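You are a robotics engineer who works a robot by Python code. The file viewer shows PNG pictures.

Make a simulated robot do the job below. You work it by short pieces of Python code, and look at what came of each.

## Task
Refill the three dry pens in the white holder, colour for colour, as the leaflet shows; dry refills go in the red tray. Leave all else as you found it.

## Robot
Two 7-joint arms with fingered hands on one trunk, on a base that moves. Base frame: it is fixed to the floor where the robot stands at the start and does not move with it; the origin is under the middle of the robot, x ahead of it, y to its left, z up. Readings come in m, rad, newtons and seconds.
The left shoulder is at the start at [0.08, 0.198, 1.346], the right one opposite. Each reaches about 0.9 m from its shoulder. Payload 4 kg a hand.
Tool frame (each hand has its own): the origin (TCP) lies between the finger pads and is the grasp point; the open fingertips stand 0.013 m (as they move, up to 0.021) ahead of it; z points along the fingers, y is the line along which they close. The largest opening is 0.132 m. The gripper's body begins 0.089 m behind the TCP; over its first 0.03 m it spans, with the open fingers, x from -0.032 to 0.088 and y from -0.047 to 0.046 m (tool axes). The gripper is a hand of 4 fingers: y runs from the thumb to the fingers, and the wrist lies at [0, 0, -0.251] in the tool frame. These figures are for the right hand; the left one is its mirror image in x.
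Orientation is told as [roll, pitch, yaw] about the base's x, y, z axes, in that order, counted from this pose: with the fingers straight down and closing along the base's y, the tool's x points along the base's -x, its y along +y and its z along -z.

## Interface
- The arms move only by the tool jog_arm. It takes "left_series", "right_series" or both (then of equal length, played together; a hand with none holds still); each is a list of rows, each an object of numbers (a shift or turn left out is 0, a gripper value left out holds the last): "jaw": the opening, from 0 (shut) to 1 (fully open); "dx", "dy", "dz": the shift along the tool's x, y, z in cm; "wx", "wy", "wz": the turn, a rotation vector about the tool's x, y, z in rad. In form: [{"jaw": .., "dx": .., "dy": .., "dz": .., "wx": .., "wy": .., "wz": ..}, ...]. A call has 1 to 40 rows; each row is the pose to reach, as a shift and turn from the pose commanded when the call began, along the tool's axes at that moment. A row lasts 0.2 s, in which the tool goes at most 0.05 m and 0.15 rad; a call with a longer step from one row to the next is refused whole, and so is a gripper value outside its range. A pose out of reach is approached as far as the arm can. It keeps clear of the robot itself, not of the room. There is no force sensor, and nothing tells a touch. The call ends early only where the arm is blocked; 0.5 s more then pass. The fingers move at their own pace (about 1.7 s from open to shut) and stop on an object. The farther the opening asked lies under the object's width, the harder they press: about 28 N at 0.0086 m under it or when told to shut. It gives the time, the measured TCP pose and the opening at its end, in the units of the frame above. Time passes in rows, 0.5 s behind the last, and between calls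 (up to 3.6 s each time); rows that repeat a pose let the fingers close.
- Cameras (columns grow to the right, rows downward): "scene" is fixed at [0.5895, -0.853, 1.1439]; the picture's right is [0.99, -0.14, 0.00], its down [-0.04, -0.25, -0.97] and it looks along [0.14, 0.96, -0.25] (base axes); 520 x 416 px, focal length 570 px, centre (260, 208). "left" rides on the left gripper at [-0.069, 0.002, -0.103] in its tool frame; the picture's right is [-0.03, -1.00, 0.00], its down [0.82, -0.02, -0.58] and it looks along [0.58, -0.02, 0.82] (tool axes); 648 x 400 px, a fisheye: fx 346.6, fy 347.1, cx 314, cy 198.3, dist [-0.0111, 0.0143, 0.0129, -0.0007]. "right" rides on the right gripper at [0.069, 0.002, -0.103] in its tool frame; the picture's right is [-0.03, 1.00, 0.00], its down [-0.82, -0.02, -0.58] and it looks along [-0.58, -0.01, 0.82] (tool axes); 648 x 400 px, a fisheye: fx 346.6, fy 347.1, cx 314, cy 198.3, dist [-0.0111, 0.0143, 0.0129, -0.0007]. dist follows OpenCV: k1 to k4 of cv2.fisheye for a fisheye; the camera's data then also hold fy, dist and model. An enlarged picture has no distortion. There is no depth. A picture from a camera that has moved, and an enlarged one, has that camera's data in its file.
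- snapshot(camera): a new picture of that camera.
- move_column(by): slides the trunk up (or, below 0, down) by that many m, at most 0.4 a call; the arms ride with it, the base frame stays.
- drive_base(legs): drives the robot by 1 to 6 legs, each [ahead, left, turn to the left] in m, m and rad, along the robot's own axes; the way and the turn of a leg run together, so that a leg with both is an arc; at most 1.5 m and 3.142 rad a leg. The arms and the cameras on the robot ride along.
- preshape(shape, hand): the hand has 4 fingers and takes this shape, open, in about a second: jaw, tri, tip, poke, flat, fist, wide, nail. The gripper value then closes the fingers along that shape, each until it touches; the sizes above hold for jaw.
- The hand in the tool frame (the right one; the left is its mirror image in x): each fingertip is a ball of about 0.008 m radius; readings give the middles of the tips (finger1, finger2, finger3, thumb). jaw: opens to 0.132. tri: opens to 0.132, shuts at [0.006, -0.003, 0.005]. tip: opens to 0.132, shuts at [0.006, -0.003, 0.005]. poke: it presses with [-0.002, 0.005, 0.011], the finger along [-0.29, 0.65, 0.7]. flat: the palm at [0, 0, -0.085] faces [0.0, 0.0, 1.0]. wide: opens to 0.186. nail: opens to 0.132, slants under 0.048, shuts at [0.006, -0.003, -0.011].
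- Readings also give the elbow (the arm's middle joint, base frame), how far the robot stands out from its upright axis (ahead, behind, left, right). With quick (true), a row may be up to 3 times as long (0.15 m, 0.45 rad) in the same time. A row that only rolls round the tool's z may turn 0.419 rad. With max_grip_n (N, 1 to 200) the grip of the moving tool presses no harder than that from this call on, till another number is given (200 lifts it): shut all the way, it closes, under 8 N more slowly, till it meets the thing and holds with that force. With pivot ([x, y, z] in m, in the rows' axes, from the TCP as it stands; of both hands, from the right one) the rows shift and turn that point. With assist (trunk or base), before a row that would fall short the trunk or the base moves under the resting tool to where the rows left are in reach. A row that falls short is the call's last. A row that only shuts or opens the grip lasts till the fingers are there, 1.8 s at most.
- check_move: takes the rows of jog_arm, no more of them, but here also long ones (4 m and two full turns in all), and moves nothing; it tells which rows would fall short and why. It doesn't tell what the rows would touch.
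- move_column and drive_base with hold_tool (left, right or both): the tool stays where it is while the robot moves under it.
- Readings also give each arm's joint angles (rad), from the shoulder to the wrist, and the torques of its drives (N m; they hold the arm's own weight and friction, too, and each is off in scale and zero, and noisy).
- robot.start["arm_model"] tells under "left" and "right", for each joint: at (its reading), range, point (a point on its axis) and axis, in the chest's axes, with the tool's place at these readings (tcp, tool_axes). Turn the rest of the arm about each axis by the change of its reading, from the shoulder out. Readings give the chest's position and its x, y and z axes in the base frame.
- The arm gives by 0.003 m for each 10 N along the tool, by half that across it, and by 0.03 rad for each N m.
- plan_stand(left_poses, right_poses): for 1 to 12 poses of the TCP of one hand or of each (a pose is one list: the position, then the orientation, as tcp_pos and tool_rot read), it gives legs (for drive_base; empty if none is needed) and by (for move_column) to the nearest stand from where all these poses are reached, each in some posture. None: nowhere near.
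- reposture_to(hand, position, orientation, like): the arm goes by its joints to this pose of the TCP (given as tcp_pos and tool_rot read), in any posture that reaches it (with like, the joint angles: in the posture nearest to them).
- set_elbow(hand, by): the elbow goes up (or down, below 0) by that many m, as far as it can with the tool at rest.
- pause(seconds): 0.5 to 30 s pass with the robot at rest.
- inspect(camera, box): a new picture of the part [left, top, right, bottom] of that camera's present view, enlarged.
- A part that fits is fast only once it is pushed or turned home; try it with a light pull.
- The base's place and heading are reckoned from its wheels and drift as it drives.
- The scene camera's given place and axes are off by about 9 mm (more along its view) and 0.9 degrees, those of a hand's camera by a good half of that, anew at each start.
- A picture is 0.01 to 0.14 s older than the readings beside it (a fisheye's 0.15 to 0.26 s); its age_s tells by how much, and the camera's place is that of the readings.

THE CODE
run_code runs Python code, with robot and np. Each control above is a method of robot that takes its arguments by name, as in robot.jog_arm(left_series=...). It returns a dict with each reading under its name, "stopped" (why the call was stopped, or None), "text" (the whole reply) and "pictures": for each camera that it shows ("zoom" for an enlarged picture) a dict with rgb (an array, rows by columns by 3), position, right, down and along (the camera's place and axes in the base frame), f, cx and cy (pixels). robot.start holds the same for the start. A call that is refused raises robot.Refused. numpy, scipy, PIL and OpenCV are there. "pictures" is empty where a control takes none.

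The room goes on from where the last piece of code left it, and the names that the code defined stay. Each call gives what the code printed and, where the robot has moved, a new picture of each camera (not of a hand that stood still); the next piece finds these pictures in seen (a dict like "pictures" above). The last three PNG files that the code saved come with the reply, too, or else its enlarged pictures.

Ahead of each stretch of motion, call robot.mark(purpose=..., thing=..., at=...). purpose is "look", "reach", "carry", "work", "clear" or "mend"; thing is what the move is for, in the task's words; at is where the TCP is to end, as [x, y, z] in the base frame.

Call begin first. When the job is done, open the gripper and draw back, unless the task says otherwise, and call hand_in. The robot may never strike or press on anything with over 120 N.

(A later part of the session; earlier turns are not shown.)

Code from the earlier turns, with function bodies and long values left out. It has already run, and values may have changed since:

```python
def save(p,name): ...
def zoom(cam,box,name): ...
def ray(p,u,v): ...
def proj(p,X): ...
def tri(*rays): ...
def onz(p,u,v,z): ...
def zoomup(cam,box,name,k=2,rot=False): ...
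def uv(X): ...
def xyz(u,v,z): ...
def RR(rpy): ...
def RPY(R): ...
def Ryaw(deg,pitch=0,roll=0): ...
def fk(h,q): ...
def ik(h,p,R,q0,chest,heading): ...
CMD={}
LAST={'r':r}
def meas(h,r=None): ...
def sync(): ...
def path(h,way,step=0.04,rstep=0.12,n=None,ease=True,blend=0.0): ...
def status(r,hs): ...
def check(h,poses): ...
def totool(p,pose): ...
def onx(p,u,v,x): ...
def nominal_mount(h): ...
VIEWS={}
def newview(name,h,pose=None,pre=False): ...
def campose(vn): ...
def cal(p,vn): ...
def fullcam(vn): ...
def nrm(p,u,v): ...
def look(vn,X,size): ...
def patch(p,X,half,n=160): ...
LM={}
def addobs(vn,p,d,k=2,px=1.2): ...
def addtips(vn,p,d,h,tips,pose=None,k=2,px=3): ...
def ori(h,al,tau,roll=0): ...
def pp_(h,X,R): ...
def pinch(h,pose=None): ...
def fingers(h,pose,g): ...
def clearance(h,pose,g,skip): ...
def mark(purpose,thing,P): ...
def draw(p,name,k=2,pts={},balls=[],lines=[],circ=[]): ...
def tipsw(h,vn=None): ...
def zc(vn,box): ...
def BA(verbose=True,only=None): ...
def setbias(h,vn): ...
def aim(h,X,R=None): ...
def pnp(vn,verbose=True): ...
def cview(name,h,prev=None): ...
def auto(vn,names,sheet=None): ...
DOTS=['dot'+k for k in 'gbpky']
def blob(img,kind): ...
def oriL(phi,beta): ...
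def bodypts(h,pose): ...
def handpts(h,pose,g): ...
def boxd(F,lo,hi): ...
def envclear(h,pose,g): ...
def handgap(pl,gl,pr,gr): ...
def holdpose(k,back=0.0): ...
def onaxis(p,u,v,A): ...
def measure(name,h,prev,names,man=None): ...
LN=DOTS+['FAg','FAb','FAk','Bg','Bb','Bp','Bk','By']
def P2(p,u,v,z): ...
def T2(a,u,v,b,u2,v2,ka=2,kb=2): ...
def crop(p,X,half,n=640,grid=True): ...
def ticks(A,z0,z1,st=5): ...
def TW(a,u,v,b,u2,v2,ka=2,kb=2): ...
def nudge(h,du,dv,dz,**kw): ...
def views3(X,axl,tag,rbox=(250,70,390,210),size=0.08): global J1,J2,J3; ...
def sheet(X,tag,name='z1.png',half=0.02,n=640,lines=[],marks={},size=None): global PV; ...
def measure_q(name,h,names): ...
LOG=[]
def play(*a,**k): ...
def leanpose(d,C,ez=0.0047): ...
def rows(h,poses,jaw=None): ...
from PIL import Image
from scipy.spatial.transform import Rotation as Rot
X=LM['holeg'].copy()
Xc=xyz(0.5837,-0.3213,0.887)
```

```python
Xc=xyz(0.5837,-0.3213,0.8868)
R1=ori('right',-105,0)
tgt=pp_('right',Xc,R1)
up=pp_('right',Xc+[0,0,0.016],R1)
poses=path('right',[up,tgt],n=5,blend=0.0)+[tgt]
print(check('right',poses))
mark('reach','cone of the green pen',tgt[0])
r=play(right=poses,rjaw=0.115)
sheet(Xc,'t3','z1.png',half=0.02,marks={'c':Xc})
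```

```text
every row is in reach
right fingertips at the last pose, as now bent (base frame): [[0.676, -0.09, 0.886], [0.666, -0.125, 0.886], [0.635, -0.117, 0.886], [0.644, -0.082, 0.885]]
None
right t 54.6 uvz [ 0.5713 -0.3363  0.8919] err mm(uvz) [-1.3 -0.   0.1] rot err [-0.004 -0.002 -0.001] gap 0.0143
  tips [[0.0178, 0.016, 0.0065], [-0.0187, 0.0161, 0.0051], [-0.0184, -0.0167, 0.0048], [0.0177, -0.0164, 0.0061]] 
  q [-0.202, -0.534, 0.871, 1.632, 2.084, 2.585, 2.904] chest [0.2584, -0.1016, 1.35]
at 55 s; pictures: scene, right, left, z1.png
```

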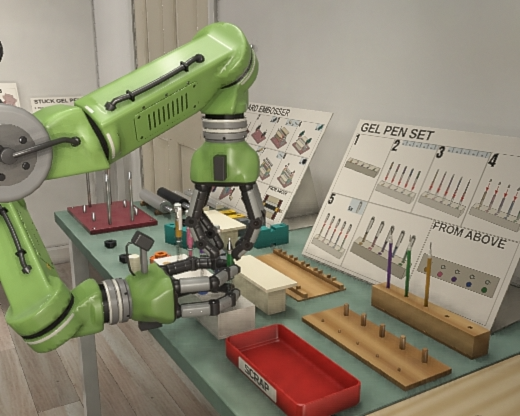

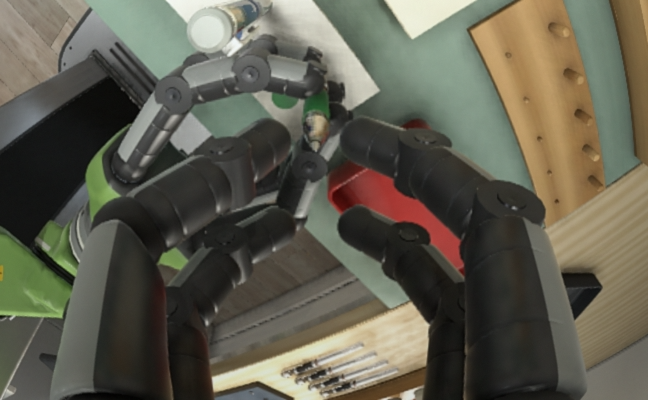

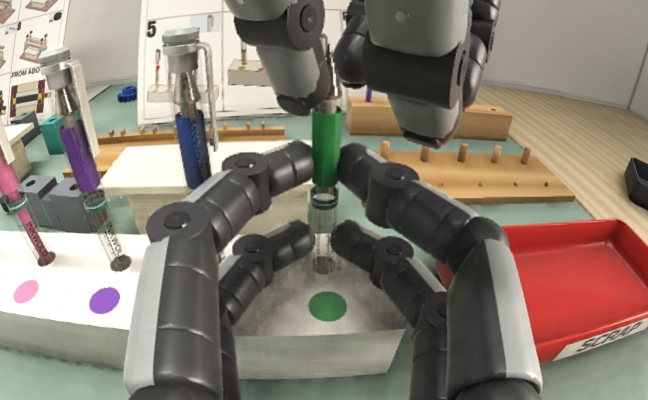

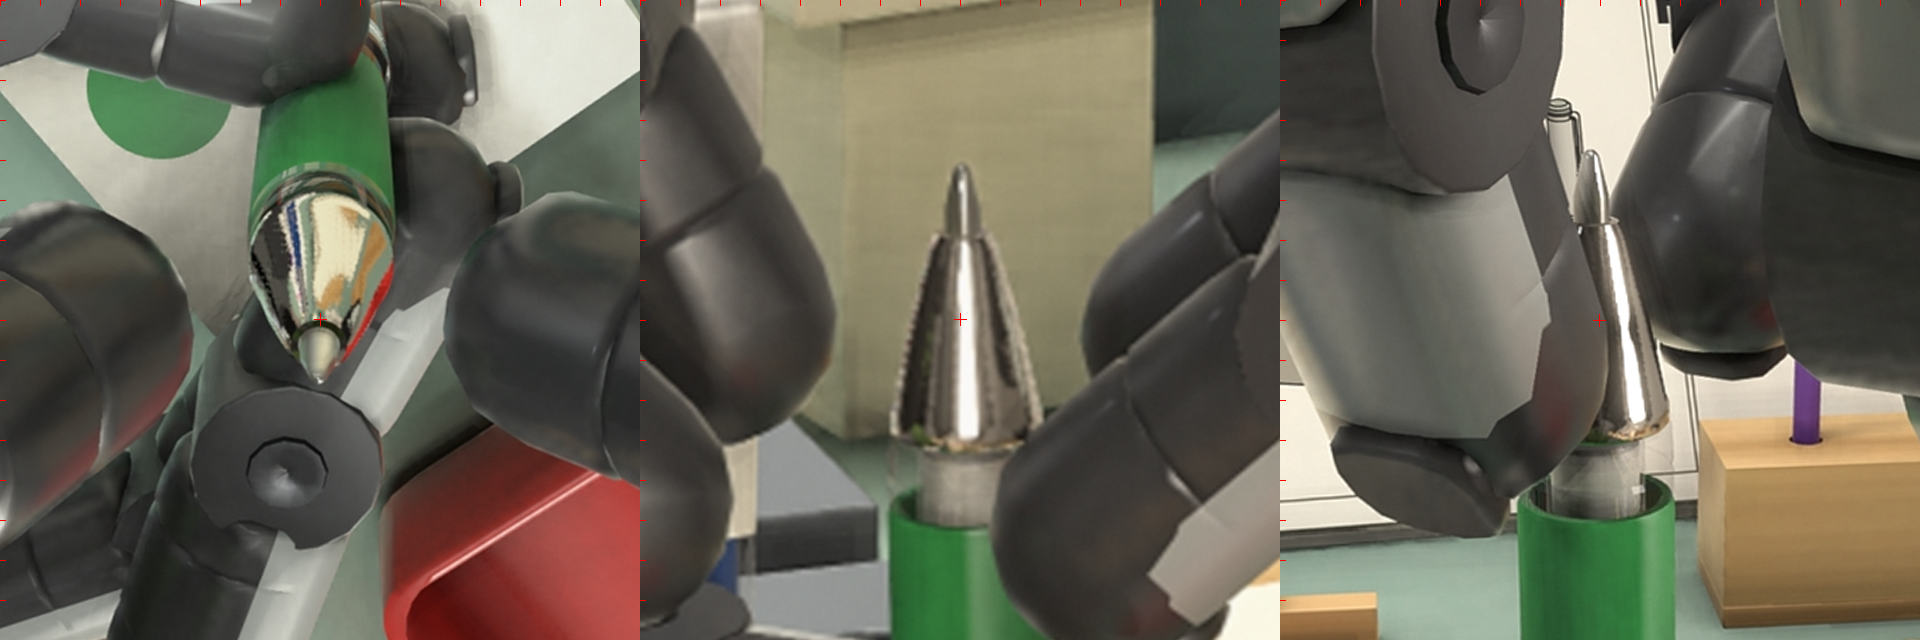

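```python
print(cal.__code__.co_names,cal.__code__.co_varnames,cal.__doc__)
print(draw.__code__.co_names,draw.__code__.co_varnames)
print(VIEWS.keys()); print({k:(v if k not in('rgb','pic','p') else '..') for k,v in VIEWS['R'].items() if k in ('cam','fit','pose','meas')})
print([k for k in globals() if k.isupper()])
p=robot.inspect(camera='right',box=[250,90,380,170])['pictures']['zoom']
print({k:(v if k!='rgb' else v.shape) for k,v in p.items()})
Image.fromarray(p['rgb']).resize((p['rgb'].shape[1]*2,p['rgb'].shape[0]*2),Image.LANCZOS).save('z1.png')
print(LAST['r']['right_tcp_pos'],LAST['r']['right_tool_rot'])
```

```text
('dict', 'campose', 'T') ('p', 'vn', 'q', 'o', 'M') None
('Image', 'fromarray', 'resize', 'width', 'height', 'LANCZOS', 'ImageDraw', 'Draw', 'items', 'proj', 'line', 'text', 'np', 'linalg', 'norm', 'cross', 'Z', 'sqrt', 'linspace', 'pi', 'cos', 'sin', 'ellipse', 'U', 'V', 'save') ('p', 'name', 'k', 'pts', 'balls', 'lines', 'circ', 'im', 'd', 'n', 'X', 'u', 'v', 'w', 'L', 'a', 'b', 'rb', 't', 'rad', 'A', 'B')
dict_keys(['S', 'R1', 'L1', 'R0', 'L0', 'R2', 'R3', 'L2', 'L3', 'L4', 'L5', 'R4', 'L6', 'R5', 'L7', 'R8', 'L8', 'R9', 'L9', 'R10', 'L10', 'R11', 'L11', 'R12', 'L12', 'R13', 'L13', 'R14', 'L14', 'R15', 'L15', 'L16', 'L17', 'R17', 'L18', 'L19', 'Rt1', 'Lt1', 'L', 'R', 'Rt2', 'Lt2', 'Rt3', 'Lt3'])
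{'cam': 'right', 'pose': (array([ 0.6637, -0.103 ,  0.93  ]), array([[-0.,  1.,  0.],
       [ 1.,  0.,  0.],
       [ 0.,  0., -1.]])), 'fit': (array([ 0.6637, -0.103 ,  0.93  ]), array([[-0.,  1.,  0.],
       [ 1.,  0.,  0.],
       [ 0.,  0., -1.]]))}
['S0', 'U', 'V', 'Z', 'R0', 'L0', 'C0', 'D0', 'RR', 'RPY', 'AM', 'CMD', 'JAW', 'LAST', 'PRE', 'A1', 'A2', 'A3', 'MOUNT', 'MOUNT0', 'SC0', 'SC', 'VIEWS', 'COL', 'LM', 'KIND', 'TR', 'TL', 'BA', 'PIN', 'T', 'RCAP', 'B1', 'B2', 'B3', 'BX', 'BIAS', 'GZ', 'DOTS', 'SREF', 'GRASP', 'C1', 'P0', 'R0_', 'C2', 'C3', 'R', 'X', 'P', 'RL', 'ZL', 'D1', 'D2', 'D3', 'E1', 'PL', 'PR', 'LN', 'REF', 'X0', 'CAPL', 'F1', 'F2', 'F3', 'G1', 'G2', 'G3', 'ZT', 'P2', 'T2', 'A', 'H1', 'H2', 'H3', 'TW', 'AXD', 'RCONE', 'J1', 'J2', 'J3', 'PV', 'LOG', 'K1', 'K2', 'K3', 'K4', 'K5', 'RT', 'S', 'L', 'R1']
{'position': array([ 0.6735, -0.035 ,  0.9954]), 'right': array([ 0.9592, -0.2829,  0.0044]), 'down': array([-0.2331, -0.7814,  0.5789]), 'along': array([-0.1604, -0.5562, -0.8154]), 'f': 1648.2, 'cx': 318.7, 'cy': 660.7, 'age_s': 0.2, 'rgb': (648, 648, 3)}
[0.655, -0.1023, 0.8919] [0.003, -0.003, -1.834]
at 55 s; pictures: z1.png
```

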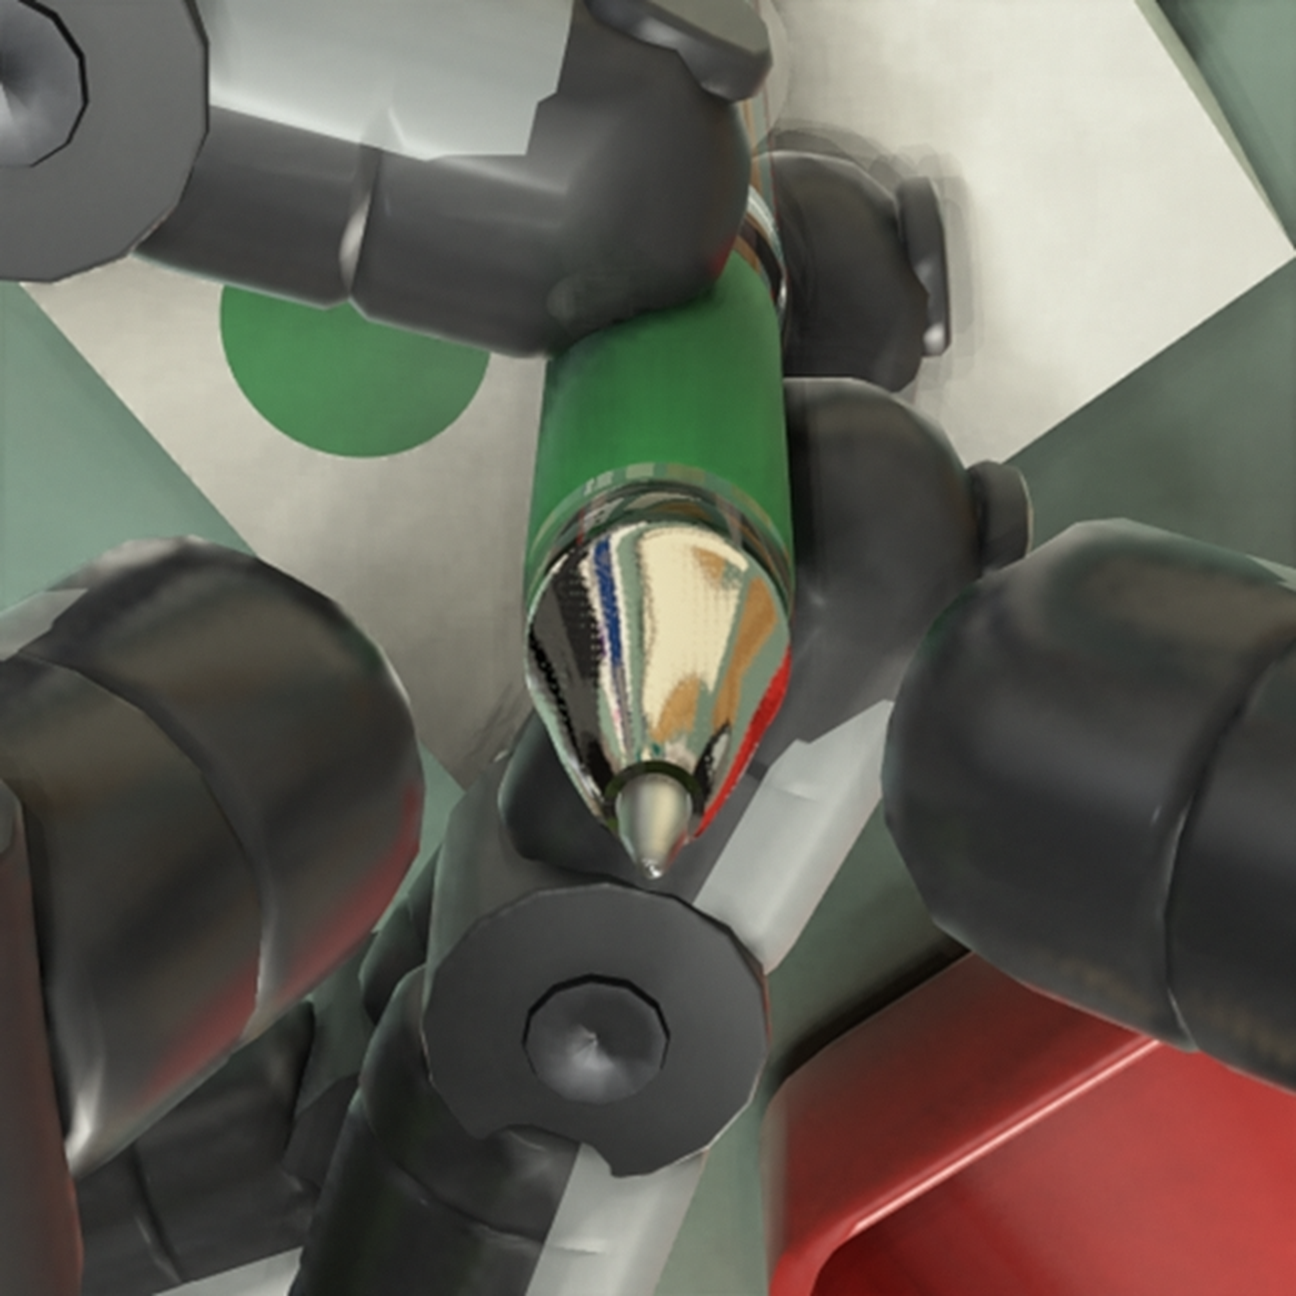

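```python
RBOX=[250,90,380,170]
_pz=dict(p)
def _rray(u,v,pz=_pz):
    # ray in tool frame from 2x pixel picks in the standard right box
    d=np.array([(u/2-pz['cx'])/pz['f'],(v/2-pz['cy'])/pz['f'],1.0])
    M=np.array([[-0.03,1.0,0.0],[-0.82,-0.02,-0.58],[-0.58,-0.01,0.82]]).T
    uu,ss,vv=np.linalg.svd(M); M=uu@vv
    d=M@d; return d/np.linalg.norm(d)
_C=np.array([0.069,0.002,-0.103]); _P=np.array([0.018,0,0.0055])
_a=_rray(655,767); _b=(_P-_C)/np.linalg.norm(_P-_C)
_Rc=Rot.from_rotvec(np.cross(_a,_b)).as_matrix()
print('cam corr deg',np.degrees(np.cross(_a,_b)))
def rrel(u,v,h):
    "feature h mm above the ball centres -> its (x,y) offset from the pinch in the tool frame, mm"
    d=_Rc@_rray(u,v); t=(_P[2]-h/1000-_C[2])/d[2]
    return np.round(((_C+t*d)-_P)[:2]*1000,2)
def rpix(x,y,h):
    X=_P+np.array([x,y,-h])/1000-_C
    M=np.array([[-0.03,1.0,0.0],[-0.82,-0.02,-0.58],[-0.58,-0.01,0.82]]).T
    uu,ss,vv=np.linalg.svd(M); M=uu@vv
    d=M.T@(_Rc.T@X); return (2*(_pz['cx']+_pz['f']*d[0]/d[2]),2*(_pz['cy']+_pz['f']*d[1]/d[2]))
from PIL import ImageDraw
def rview(name='z1.png',hs=(-15,-10,-5,0,5,10,15),circles=(),k=1.0):
    q=robot.inspect(camera='right',box=RBOX)['pictures']['zoom']
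    im=Image.fromarray(q['rgb']).resize((1296,1296),Image.LANCZOS); d=ImageDraw.Draw(im)
    for h in hs:
        u,v=rpix(0,0,h); d.line([u-8,v,u+8,v],fill=(255,0,0) if h==0 else (255,255,0),width=2); d.line([u,v-4,u,v+4],fill=(255,0,0),width=2); d.text((u+12,v-5),str(h),fill=(255,255,0))
    for h,rad in circles:
        d.line([rpix(rad*np.cos(a),rad*np.sin(a),h) for a in np.linspace(0,2*np.pi,50)],fill=(0,255,255),width=1)
    if k!=1: im=im.resize((int(1296*k),)*2,Image.LANCZOS)
    if name: im.save(name)
    return im
print(rrel(655,872,10.1),rrel(654,808,5.5),rrel(660,650,-7.2))
def tnudge(h,dx,dy,dz):
    P,R=CMD[h]; return (P+R@np.array([dx,dy,dz])/1000,R)
t1=tnudge('right',1.3,0,0)
mark('work','cone of the green pen',t1[0])
r=play(right=[t1,t1,t1,t1],rjaw=[0.115,0.115,0,0],max_grip_n=12)
Xc2=pinch('right')
rview('z2.png',circles=[(-7.2,4.6),(5.5,1.8)],k=0.7)
sheet(Xc,'t4','z1.png',half=0.02,marks={'c':Xc})
```

```text
cam corr deg [0.6279 0.5489 0.3053]
[0.95 0.08] [1.05 0.02] [1.38 0.19]
right t 56.2 uvz [ 0.5709 -0.3365  0.8922] err mm(uvz) [-2.4 -1.2  0.4] rot err [-0.004 -0.004 -0.   ] gap 0.0
  tips [[0.0185, 0.0096, 0.005], [-0.0185, 0.0051, 0.0035], [-0.018, -0.0062, 0.0032], [0.0177, -0.0065, 0.0049]] 
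  q [-0.201, -0.536, 0.873, 1.634, 2.084, 2.585, 2.902] chest [0.2582, -0.1016, 1.3499]
at 56 s; pictures: scene, right, z2.png, z1.png
```

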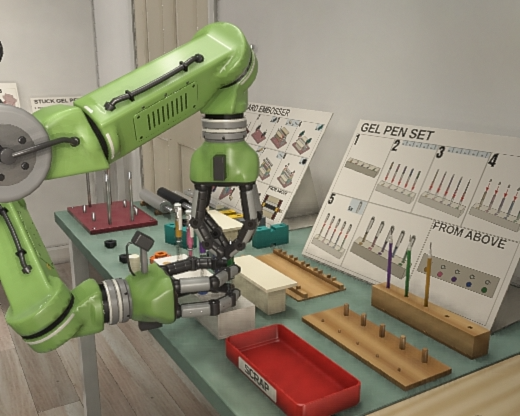

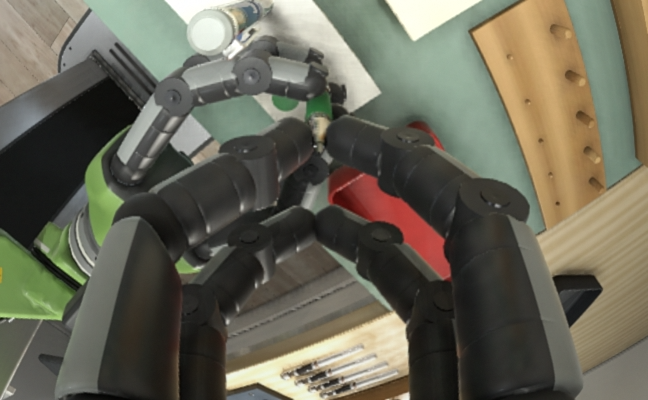

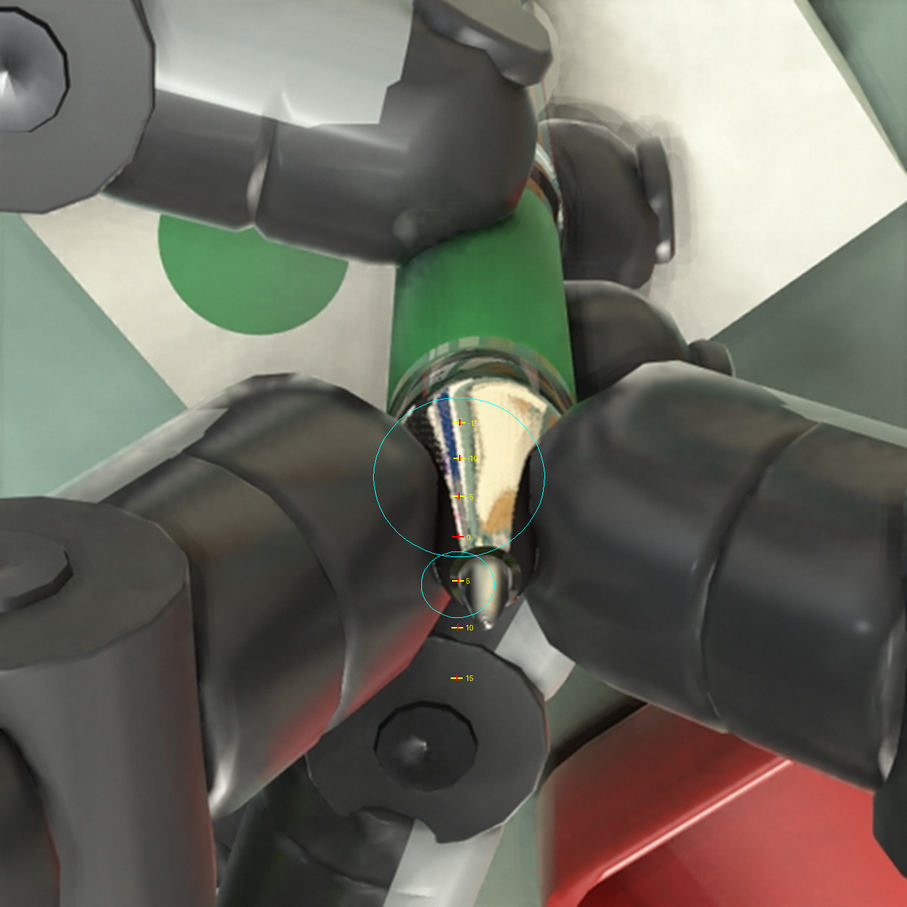

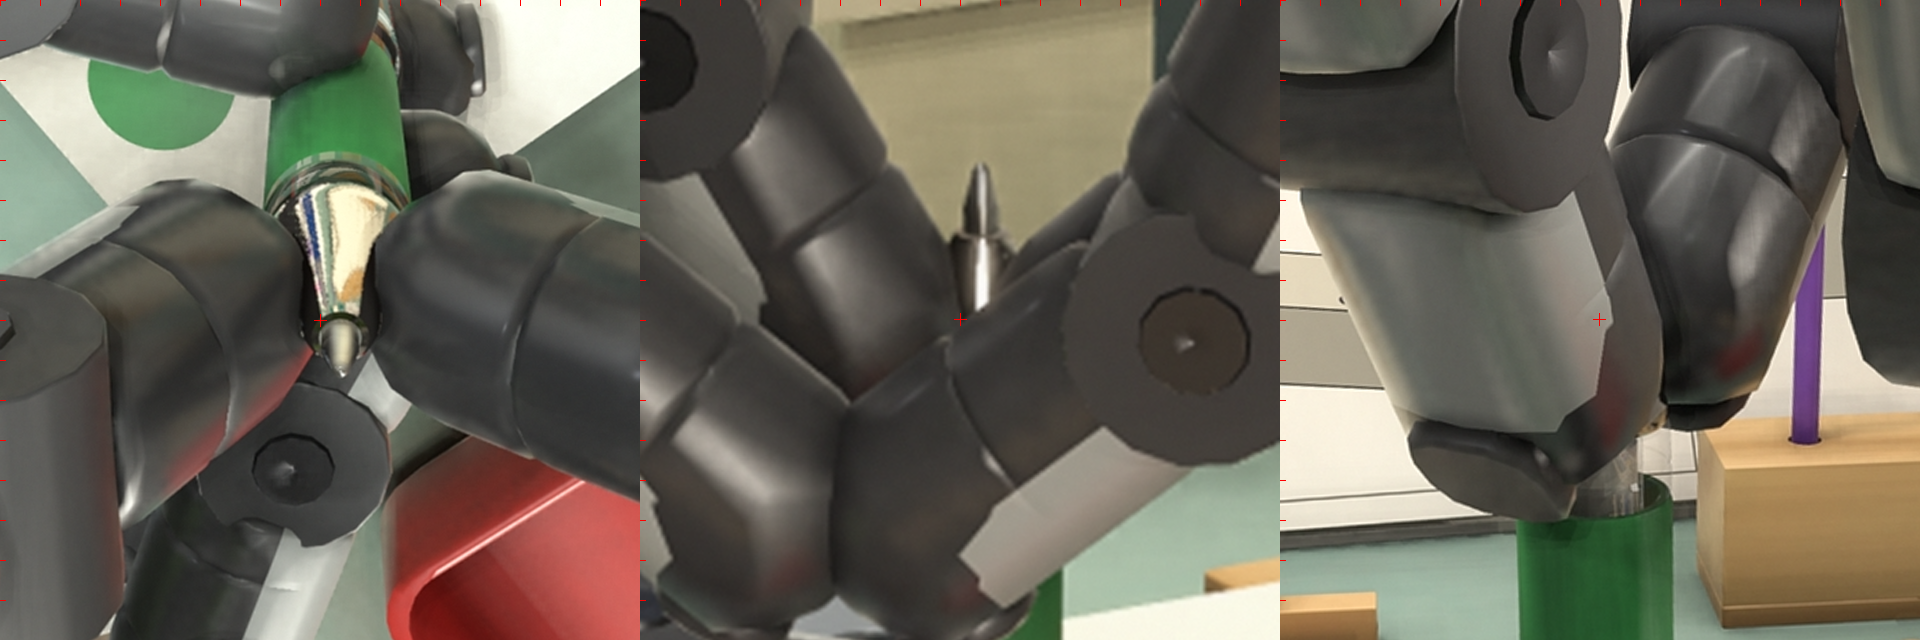

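```python
LBOX=[290,20,360,130]; LBOX2=[295,170,355,280]
def lshot(box):
    return robot.inspect(camera='left',box=box)['pictures']['zoom']['rgb']
b1,b2=lshot(LBOX),lshot(LBOX2)
def twist(h,deg,piv,dz=0.0,n=None,rstep=0.14):
    P,R=CMD[h]; C=P+R@piv
    n=n or int(np.ceil(abs(np.radians(deg))/rstep))+1
    s=np.arange(1,n+1)/n
    # gentle start and end
    w=np.minimum(1,np.minimum(np.arange(n)+1,n-np.arange(n))/2.0); s=np.cumsum(w)/w.sum()
    out=[]
    for a in s:
        Q=Rot.from_rotvec([0,0,np.radians(deg)*a]).as_matrix()
        out.append((C+Q@(P-C)+[0,0,dz*a],Q@R))
    return out
piv=np.array([0.0187,0.0010,0.005])
poses=twist('right',110,piv); poses+= [poses[-1]]
print(check('right',poses))
mark('work','cone of the green pen',poses[-1][0])
r=play(right=poses)
a1,a2=lshot(LBOX),lshot(LBOX2)
Image.fromarray(np.vstack([np.hstack([b1,a1]),np.hstack([b2,a2])])).save('z3.png')
rview('z2.png',k=0.7)
sheet(Xc2,'t5','z1.png',half=0.02,marks={'c':Xc2})
```

```text
every row is in reach
right fingertips at the last pose, as now bent (base frame): [[0.662, -0.075, 0.886], [0.698, -0.077, 0.888], [0.699, -0.088, 0.888], [0.663, -0.092, 0.886]]
None
right t 59.6 uvz [ 0.6059 -0.3287  0.8919] err mm(uvz) [ 3.  -1.6  0.1] rot err [ 0.    -0.014 -0.003] gap 0.0
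  tips [[0.0181, 0.0061, 0.0042], [-0.0185, 0.0051, 0.0035], [-0.018, -0.0062, 0.0032], [0.0186, -0.002, 0.0027]] 
  q [-0.209, -0.588, 1.154, 1.299, 2.258, 2.349, 1.171] chest [0.2579, -0.1004, 1.3512]
at 60 s; pictures: scene, right, left, z3.png, z2.png, z1.png
```

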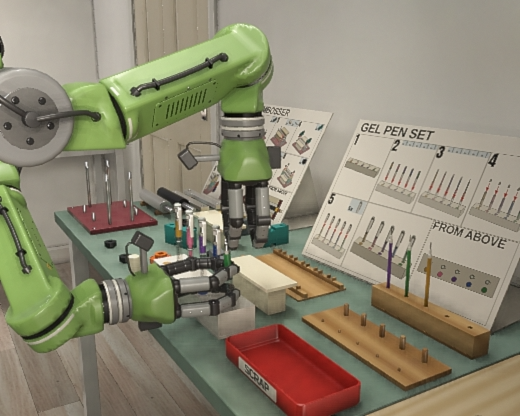

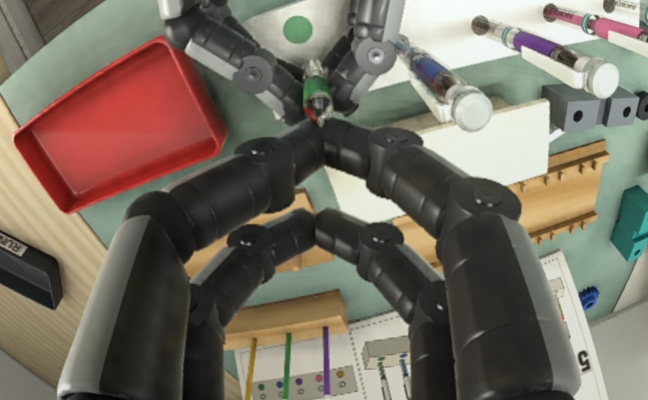

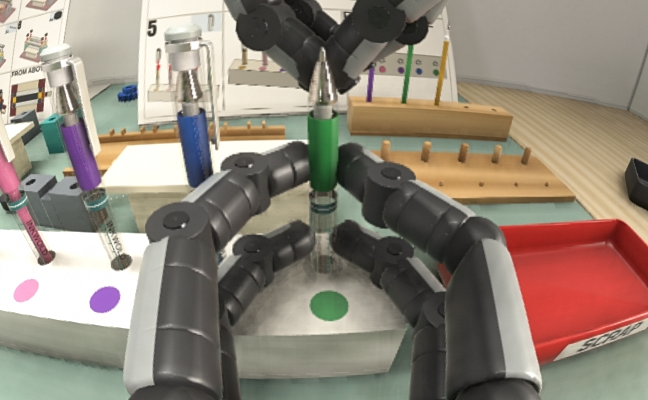

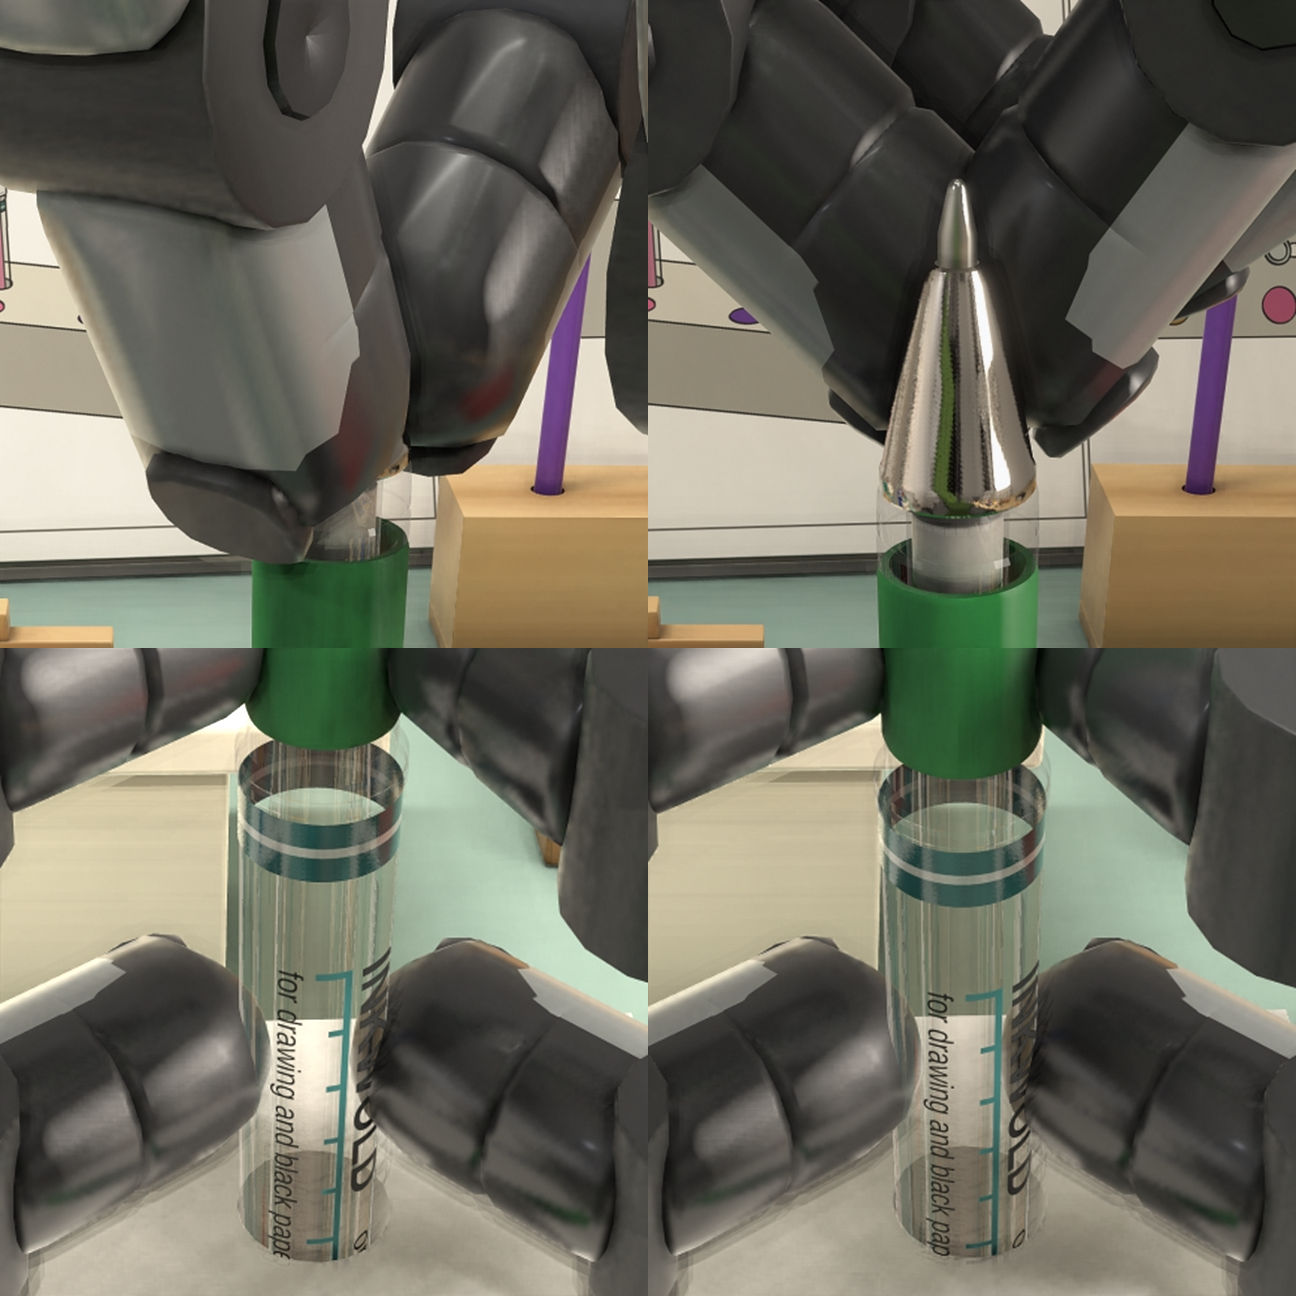

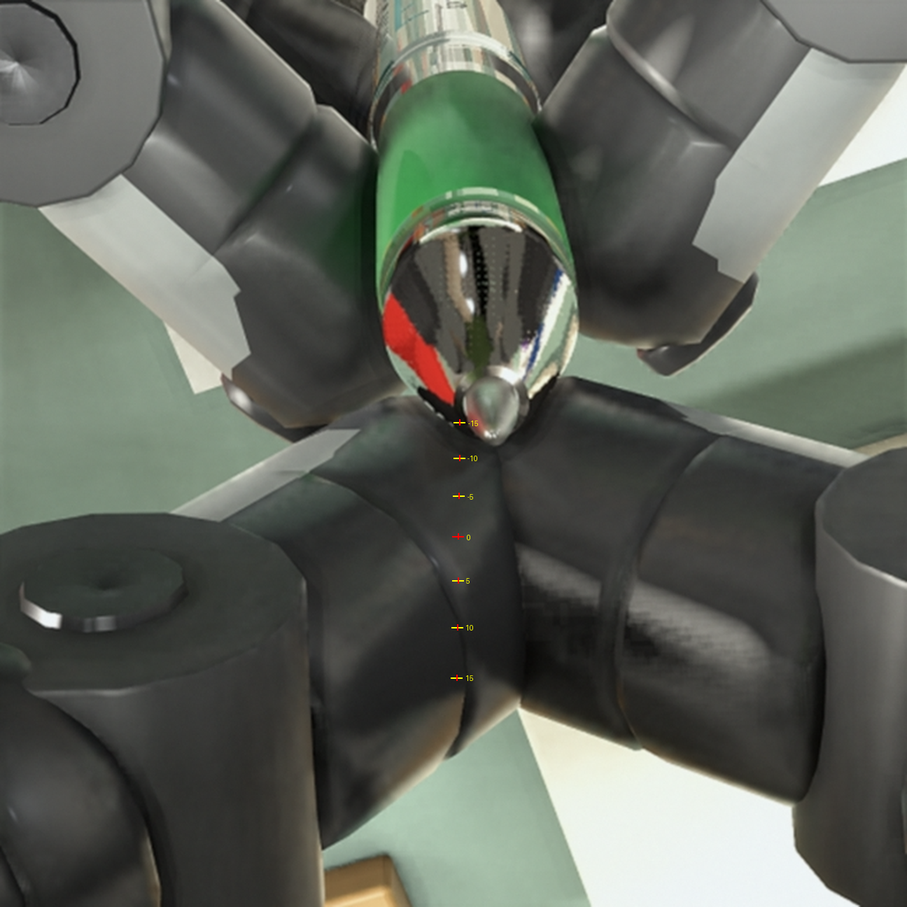

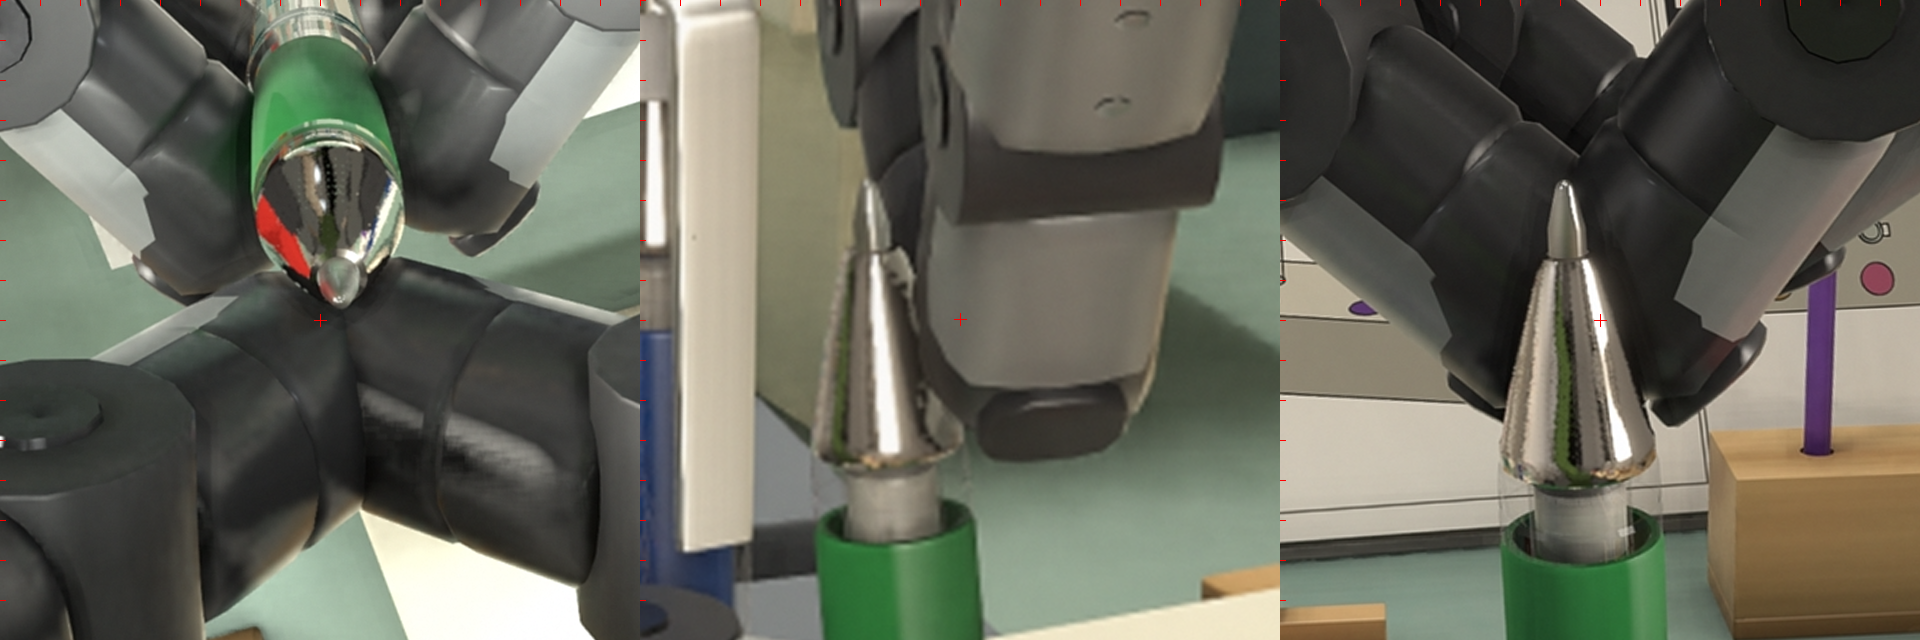

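```python
im=robot.start['pictures']['scene']['rgb']
Image.fromarray(im).resize((1040,832),Image.LANCZOS).save('z1.png')
import glob,os
print(sorted(glob.glob('*.png')))
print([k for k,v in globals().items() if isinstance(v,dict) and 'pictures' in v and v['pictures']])
print(PV.keys())
```

```text
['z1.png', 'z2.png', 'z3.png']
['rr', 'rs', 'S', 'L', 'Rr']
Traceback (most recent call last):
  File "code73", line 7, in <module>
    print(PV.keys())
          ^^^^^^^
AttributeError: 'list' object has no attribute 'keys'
at 60 s; pictures: z1.png
```

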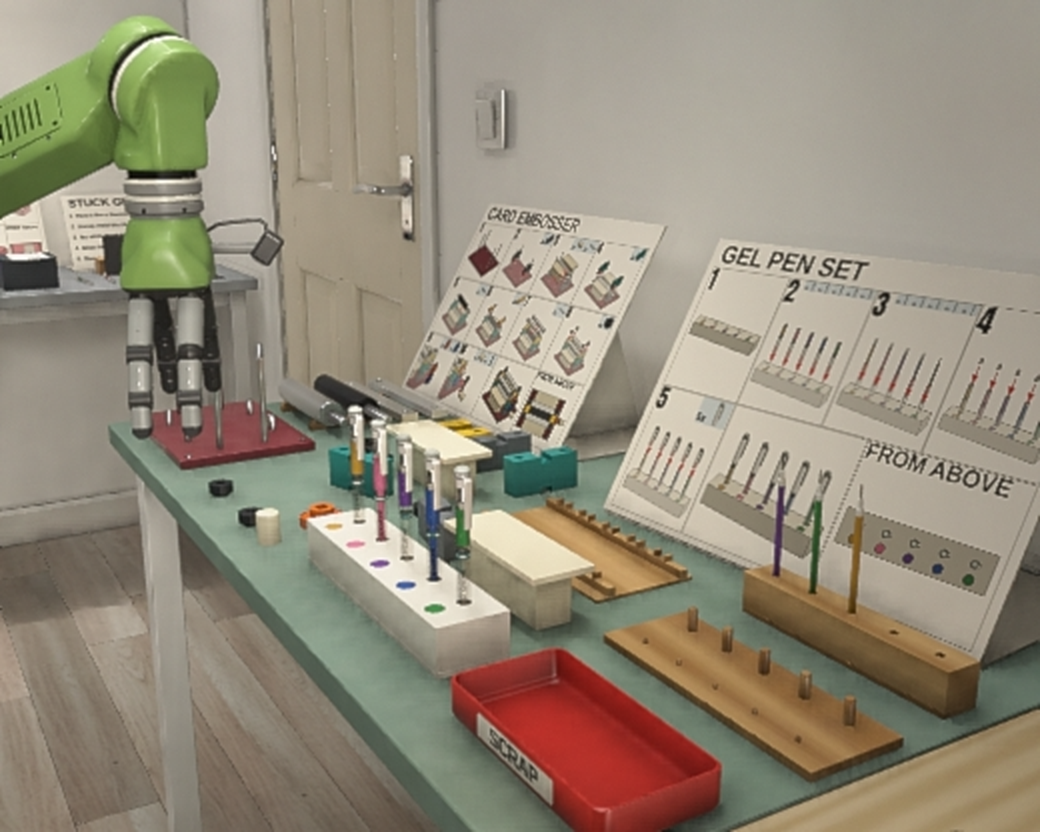

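```python
p=zoomup('scene',[0,70,110,158],'z1.png')
print(len(PV),[list(x.keys()) if isinstance(x,dict) else type(x) for x in PV][:3])
```

```text
3 [['position', 'right', 'down', 'along', 'f', 'cx', 'cy', 'rgb'], ['position', 'right', 'down', 'along', 'f', 'cx', 'cy', 'rgb'], ['position', 'right', 'down', 'along', 'f', 'cx', 'cy', 'rgb']]
at 60 s; pictures: z1.png
```

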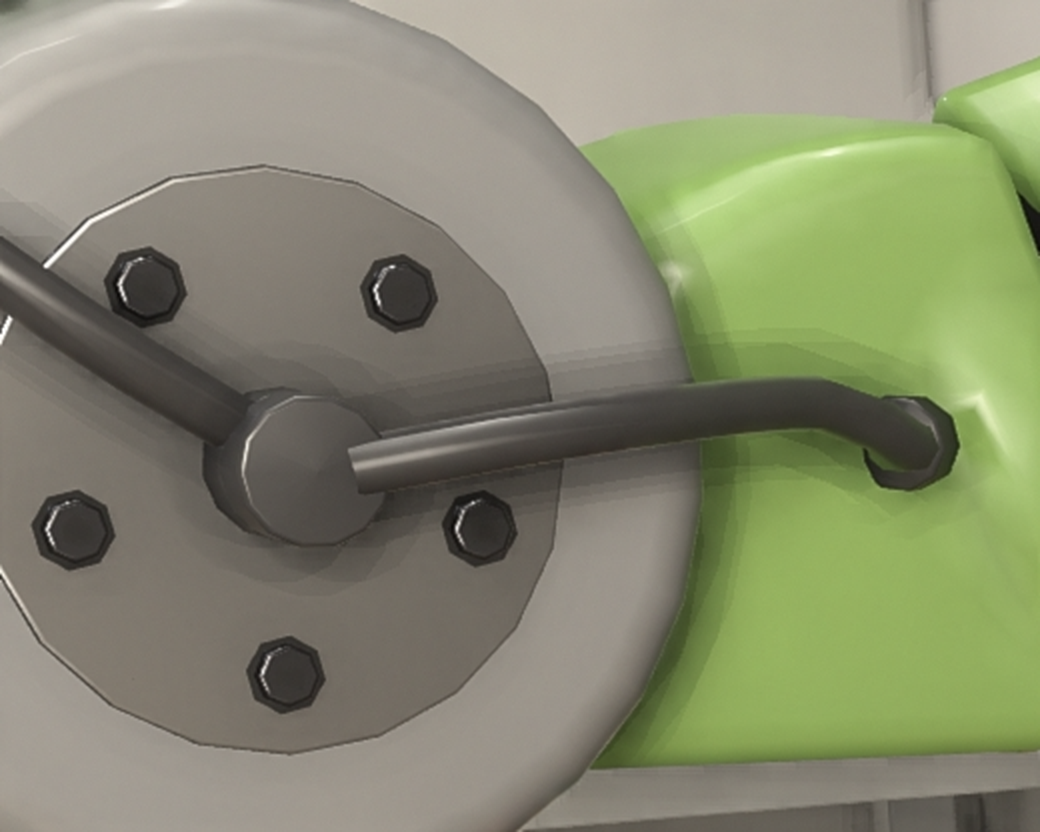

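```python
print(LAST['r']['right_elbow'])
P,R=CMD['right']
up=(P+[0,0,0.03],R)
mark('mend','cone of the green pen',up[0])
poses=[(P,R)]+path('right',[up],n=3)
r=play(right=poses,rjaw=0.115)
mark('look','sheet about gel pens',up[0])
r=robot.set_elbow(hand='right',by=0.10); LAST['r']=r
print(r['right_elbow'],r['stopped'],r['right_joint angles'],r['time'])
p=zoomup('scene',[0,80,90,152],'z1.png')
```

```text
[0.4219, -0.2423, 1.0879]
right t 61.4 uvz [ 0.6024 -0.3283  0.9221] err mm(uvz) [-0.5 -1.2  0.3] rot err [ 0.001 -0.006 -0.006] gap 0.0148
  tips [[0.0184, 0.0155, 0.0054], [-0.0182, 0.0149, 0.0055], [-0.0181, -0.0161, 0.0054], [0.019, -0.0152, 0.0045]] 
  q [-0.211, -0.63, 1.262, 1.288, 2.178, 2.466, 1.093] chest [0.2573, -0.1012, 1.3529]
[0.4156, -0.2478, 1.1433] None [-0.211, -0.808, 1.595, 1.0, 2.34, 2.229, 1.257] 62.4
at 62 s; pictures: scene, right, left, z1.png
```

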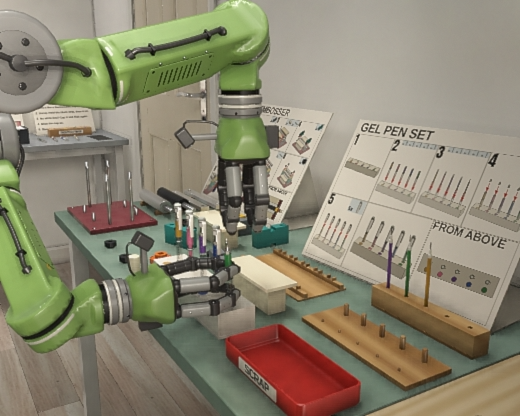

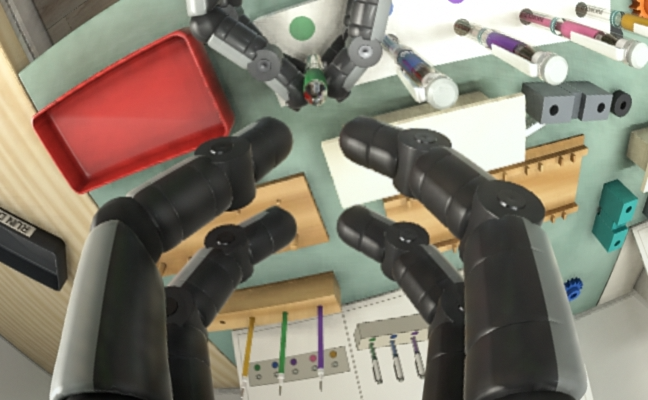

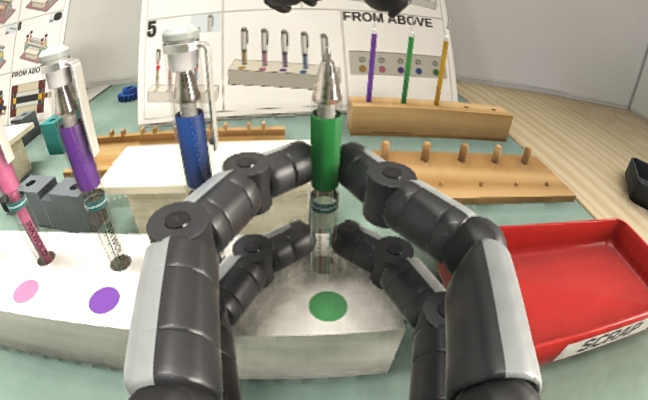

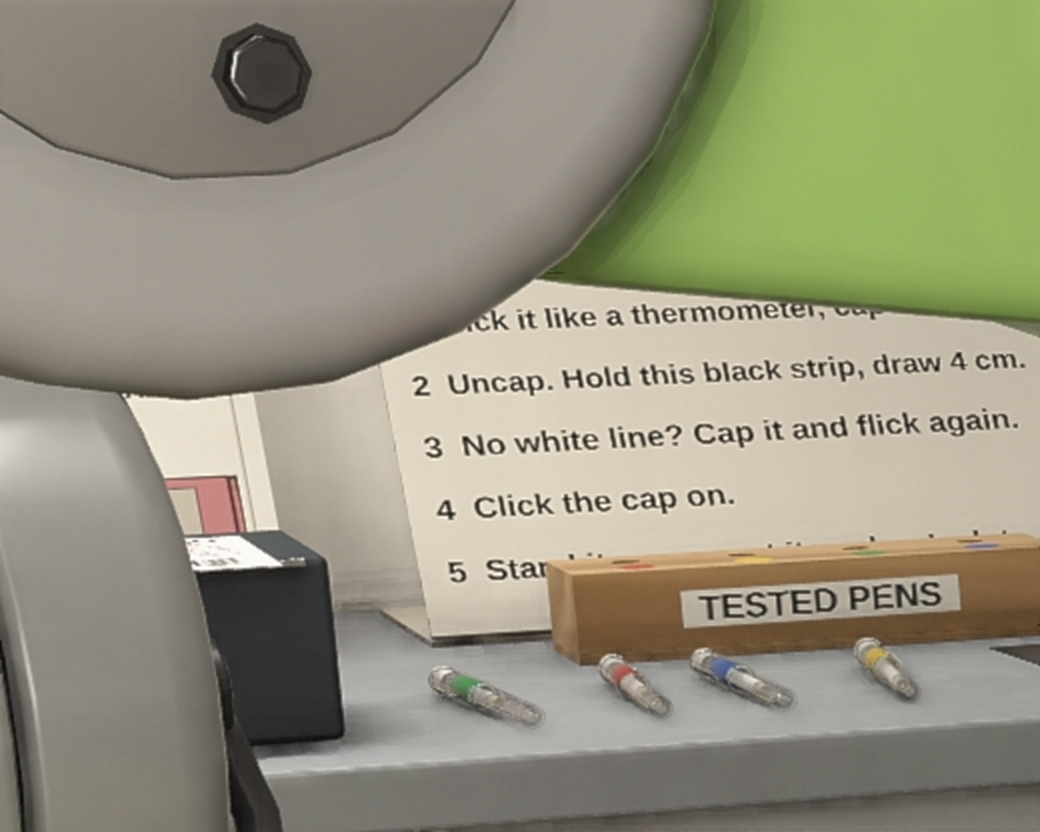

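```python
def lz(box,cam='left'):
    return robot.inspect(camera=cam,box=box)['pictures']['zoom']
g=lz([285,40,365,125]); b=lz([145,45,225,130])
Image.fromarray(np.hstack([g['rgb'],b['rgb']])).resize((1944,972),Image.LANCZOS).save('z1.png')
Xg=xyz(0.5837,-0.3213,0.8865)
sheet(Xg,'t6','z2.png',half=0.014,marks={'c':Xg})
p=zoomup('scene',[262,140,312,190],'z3.png')
```

```text
at 62 s; pictures: z1.png, z2.png, z3.png
```

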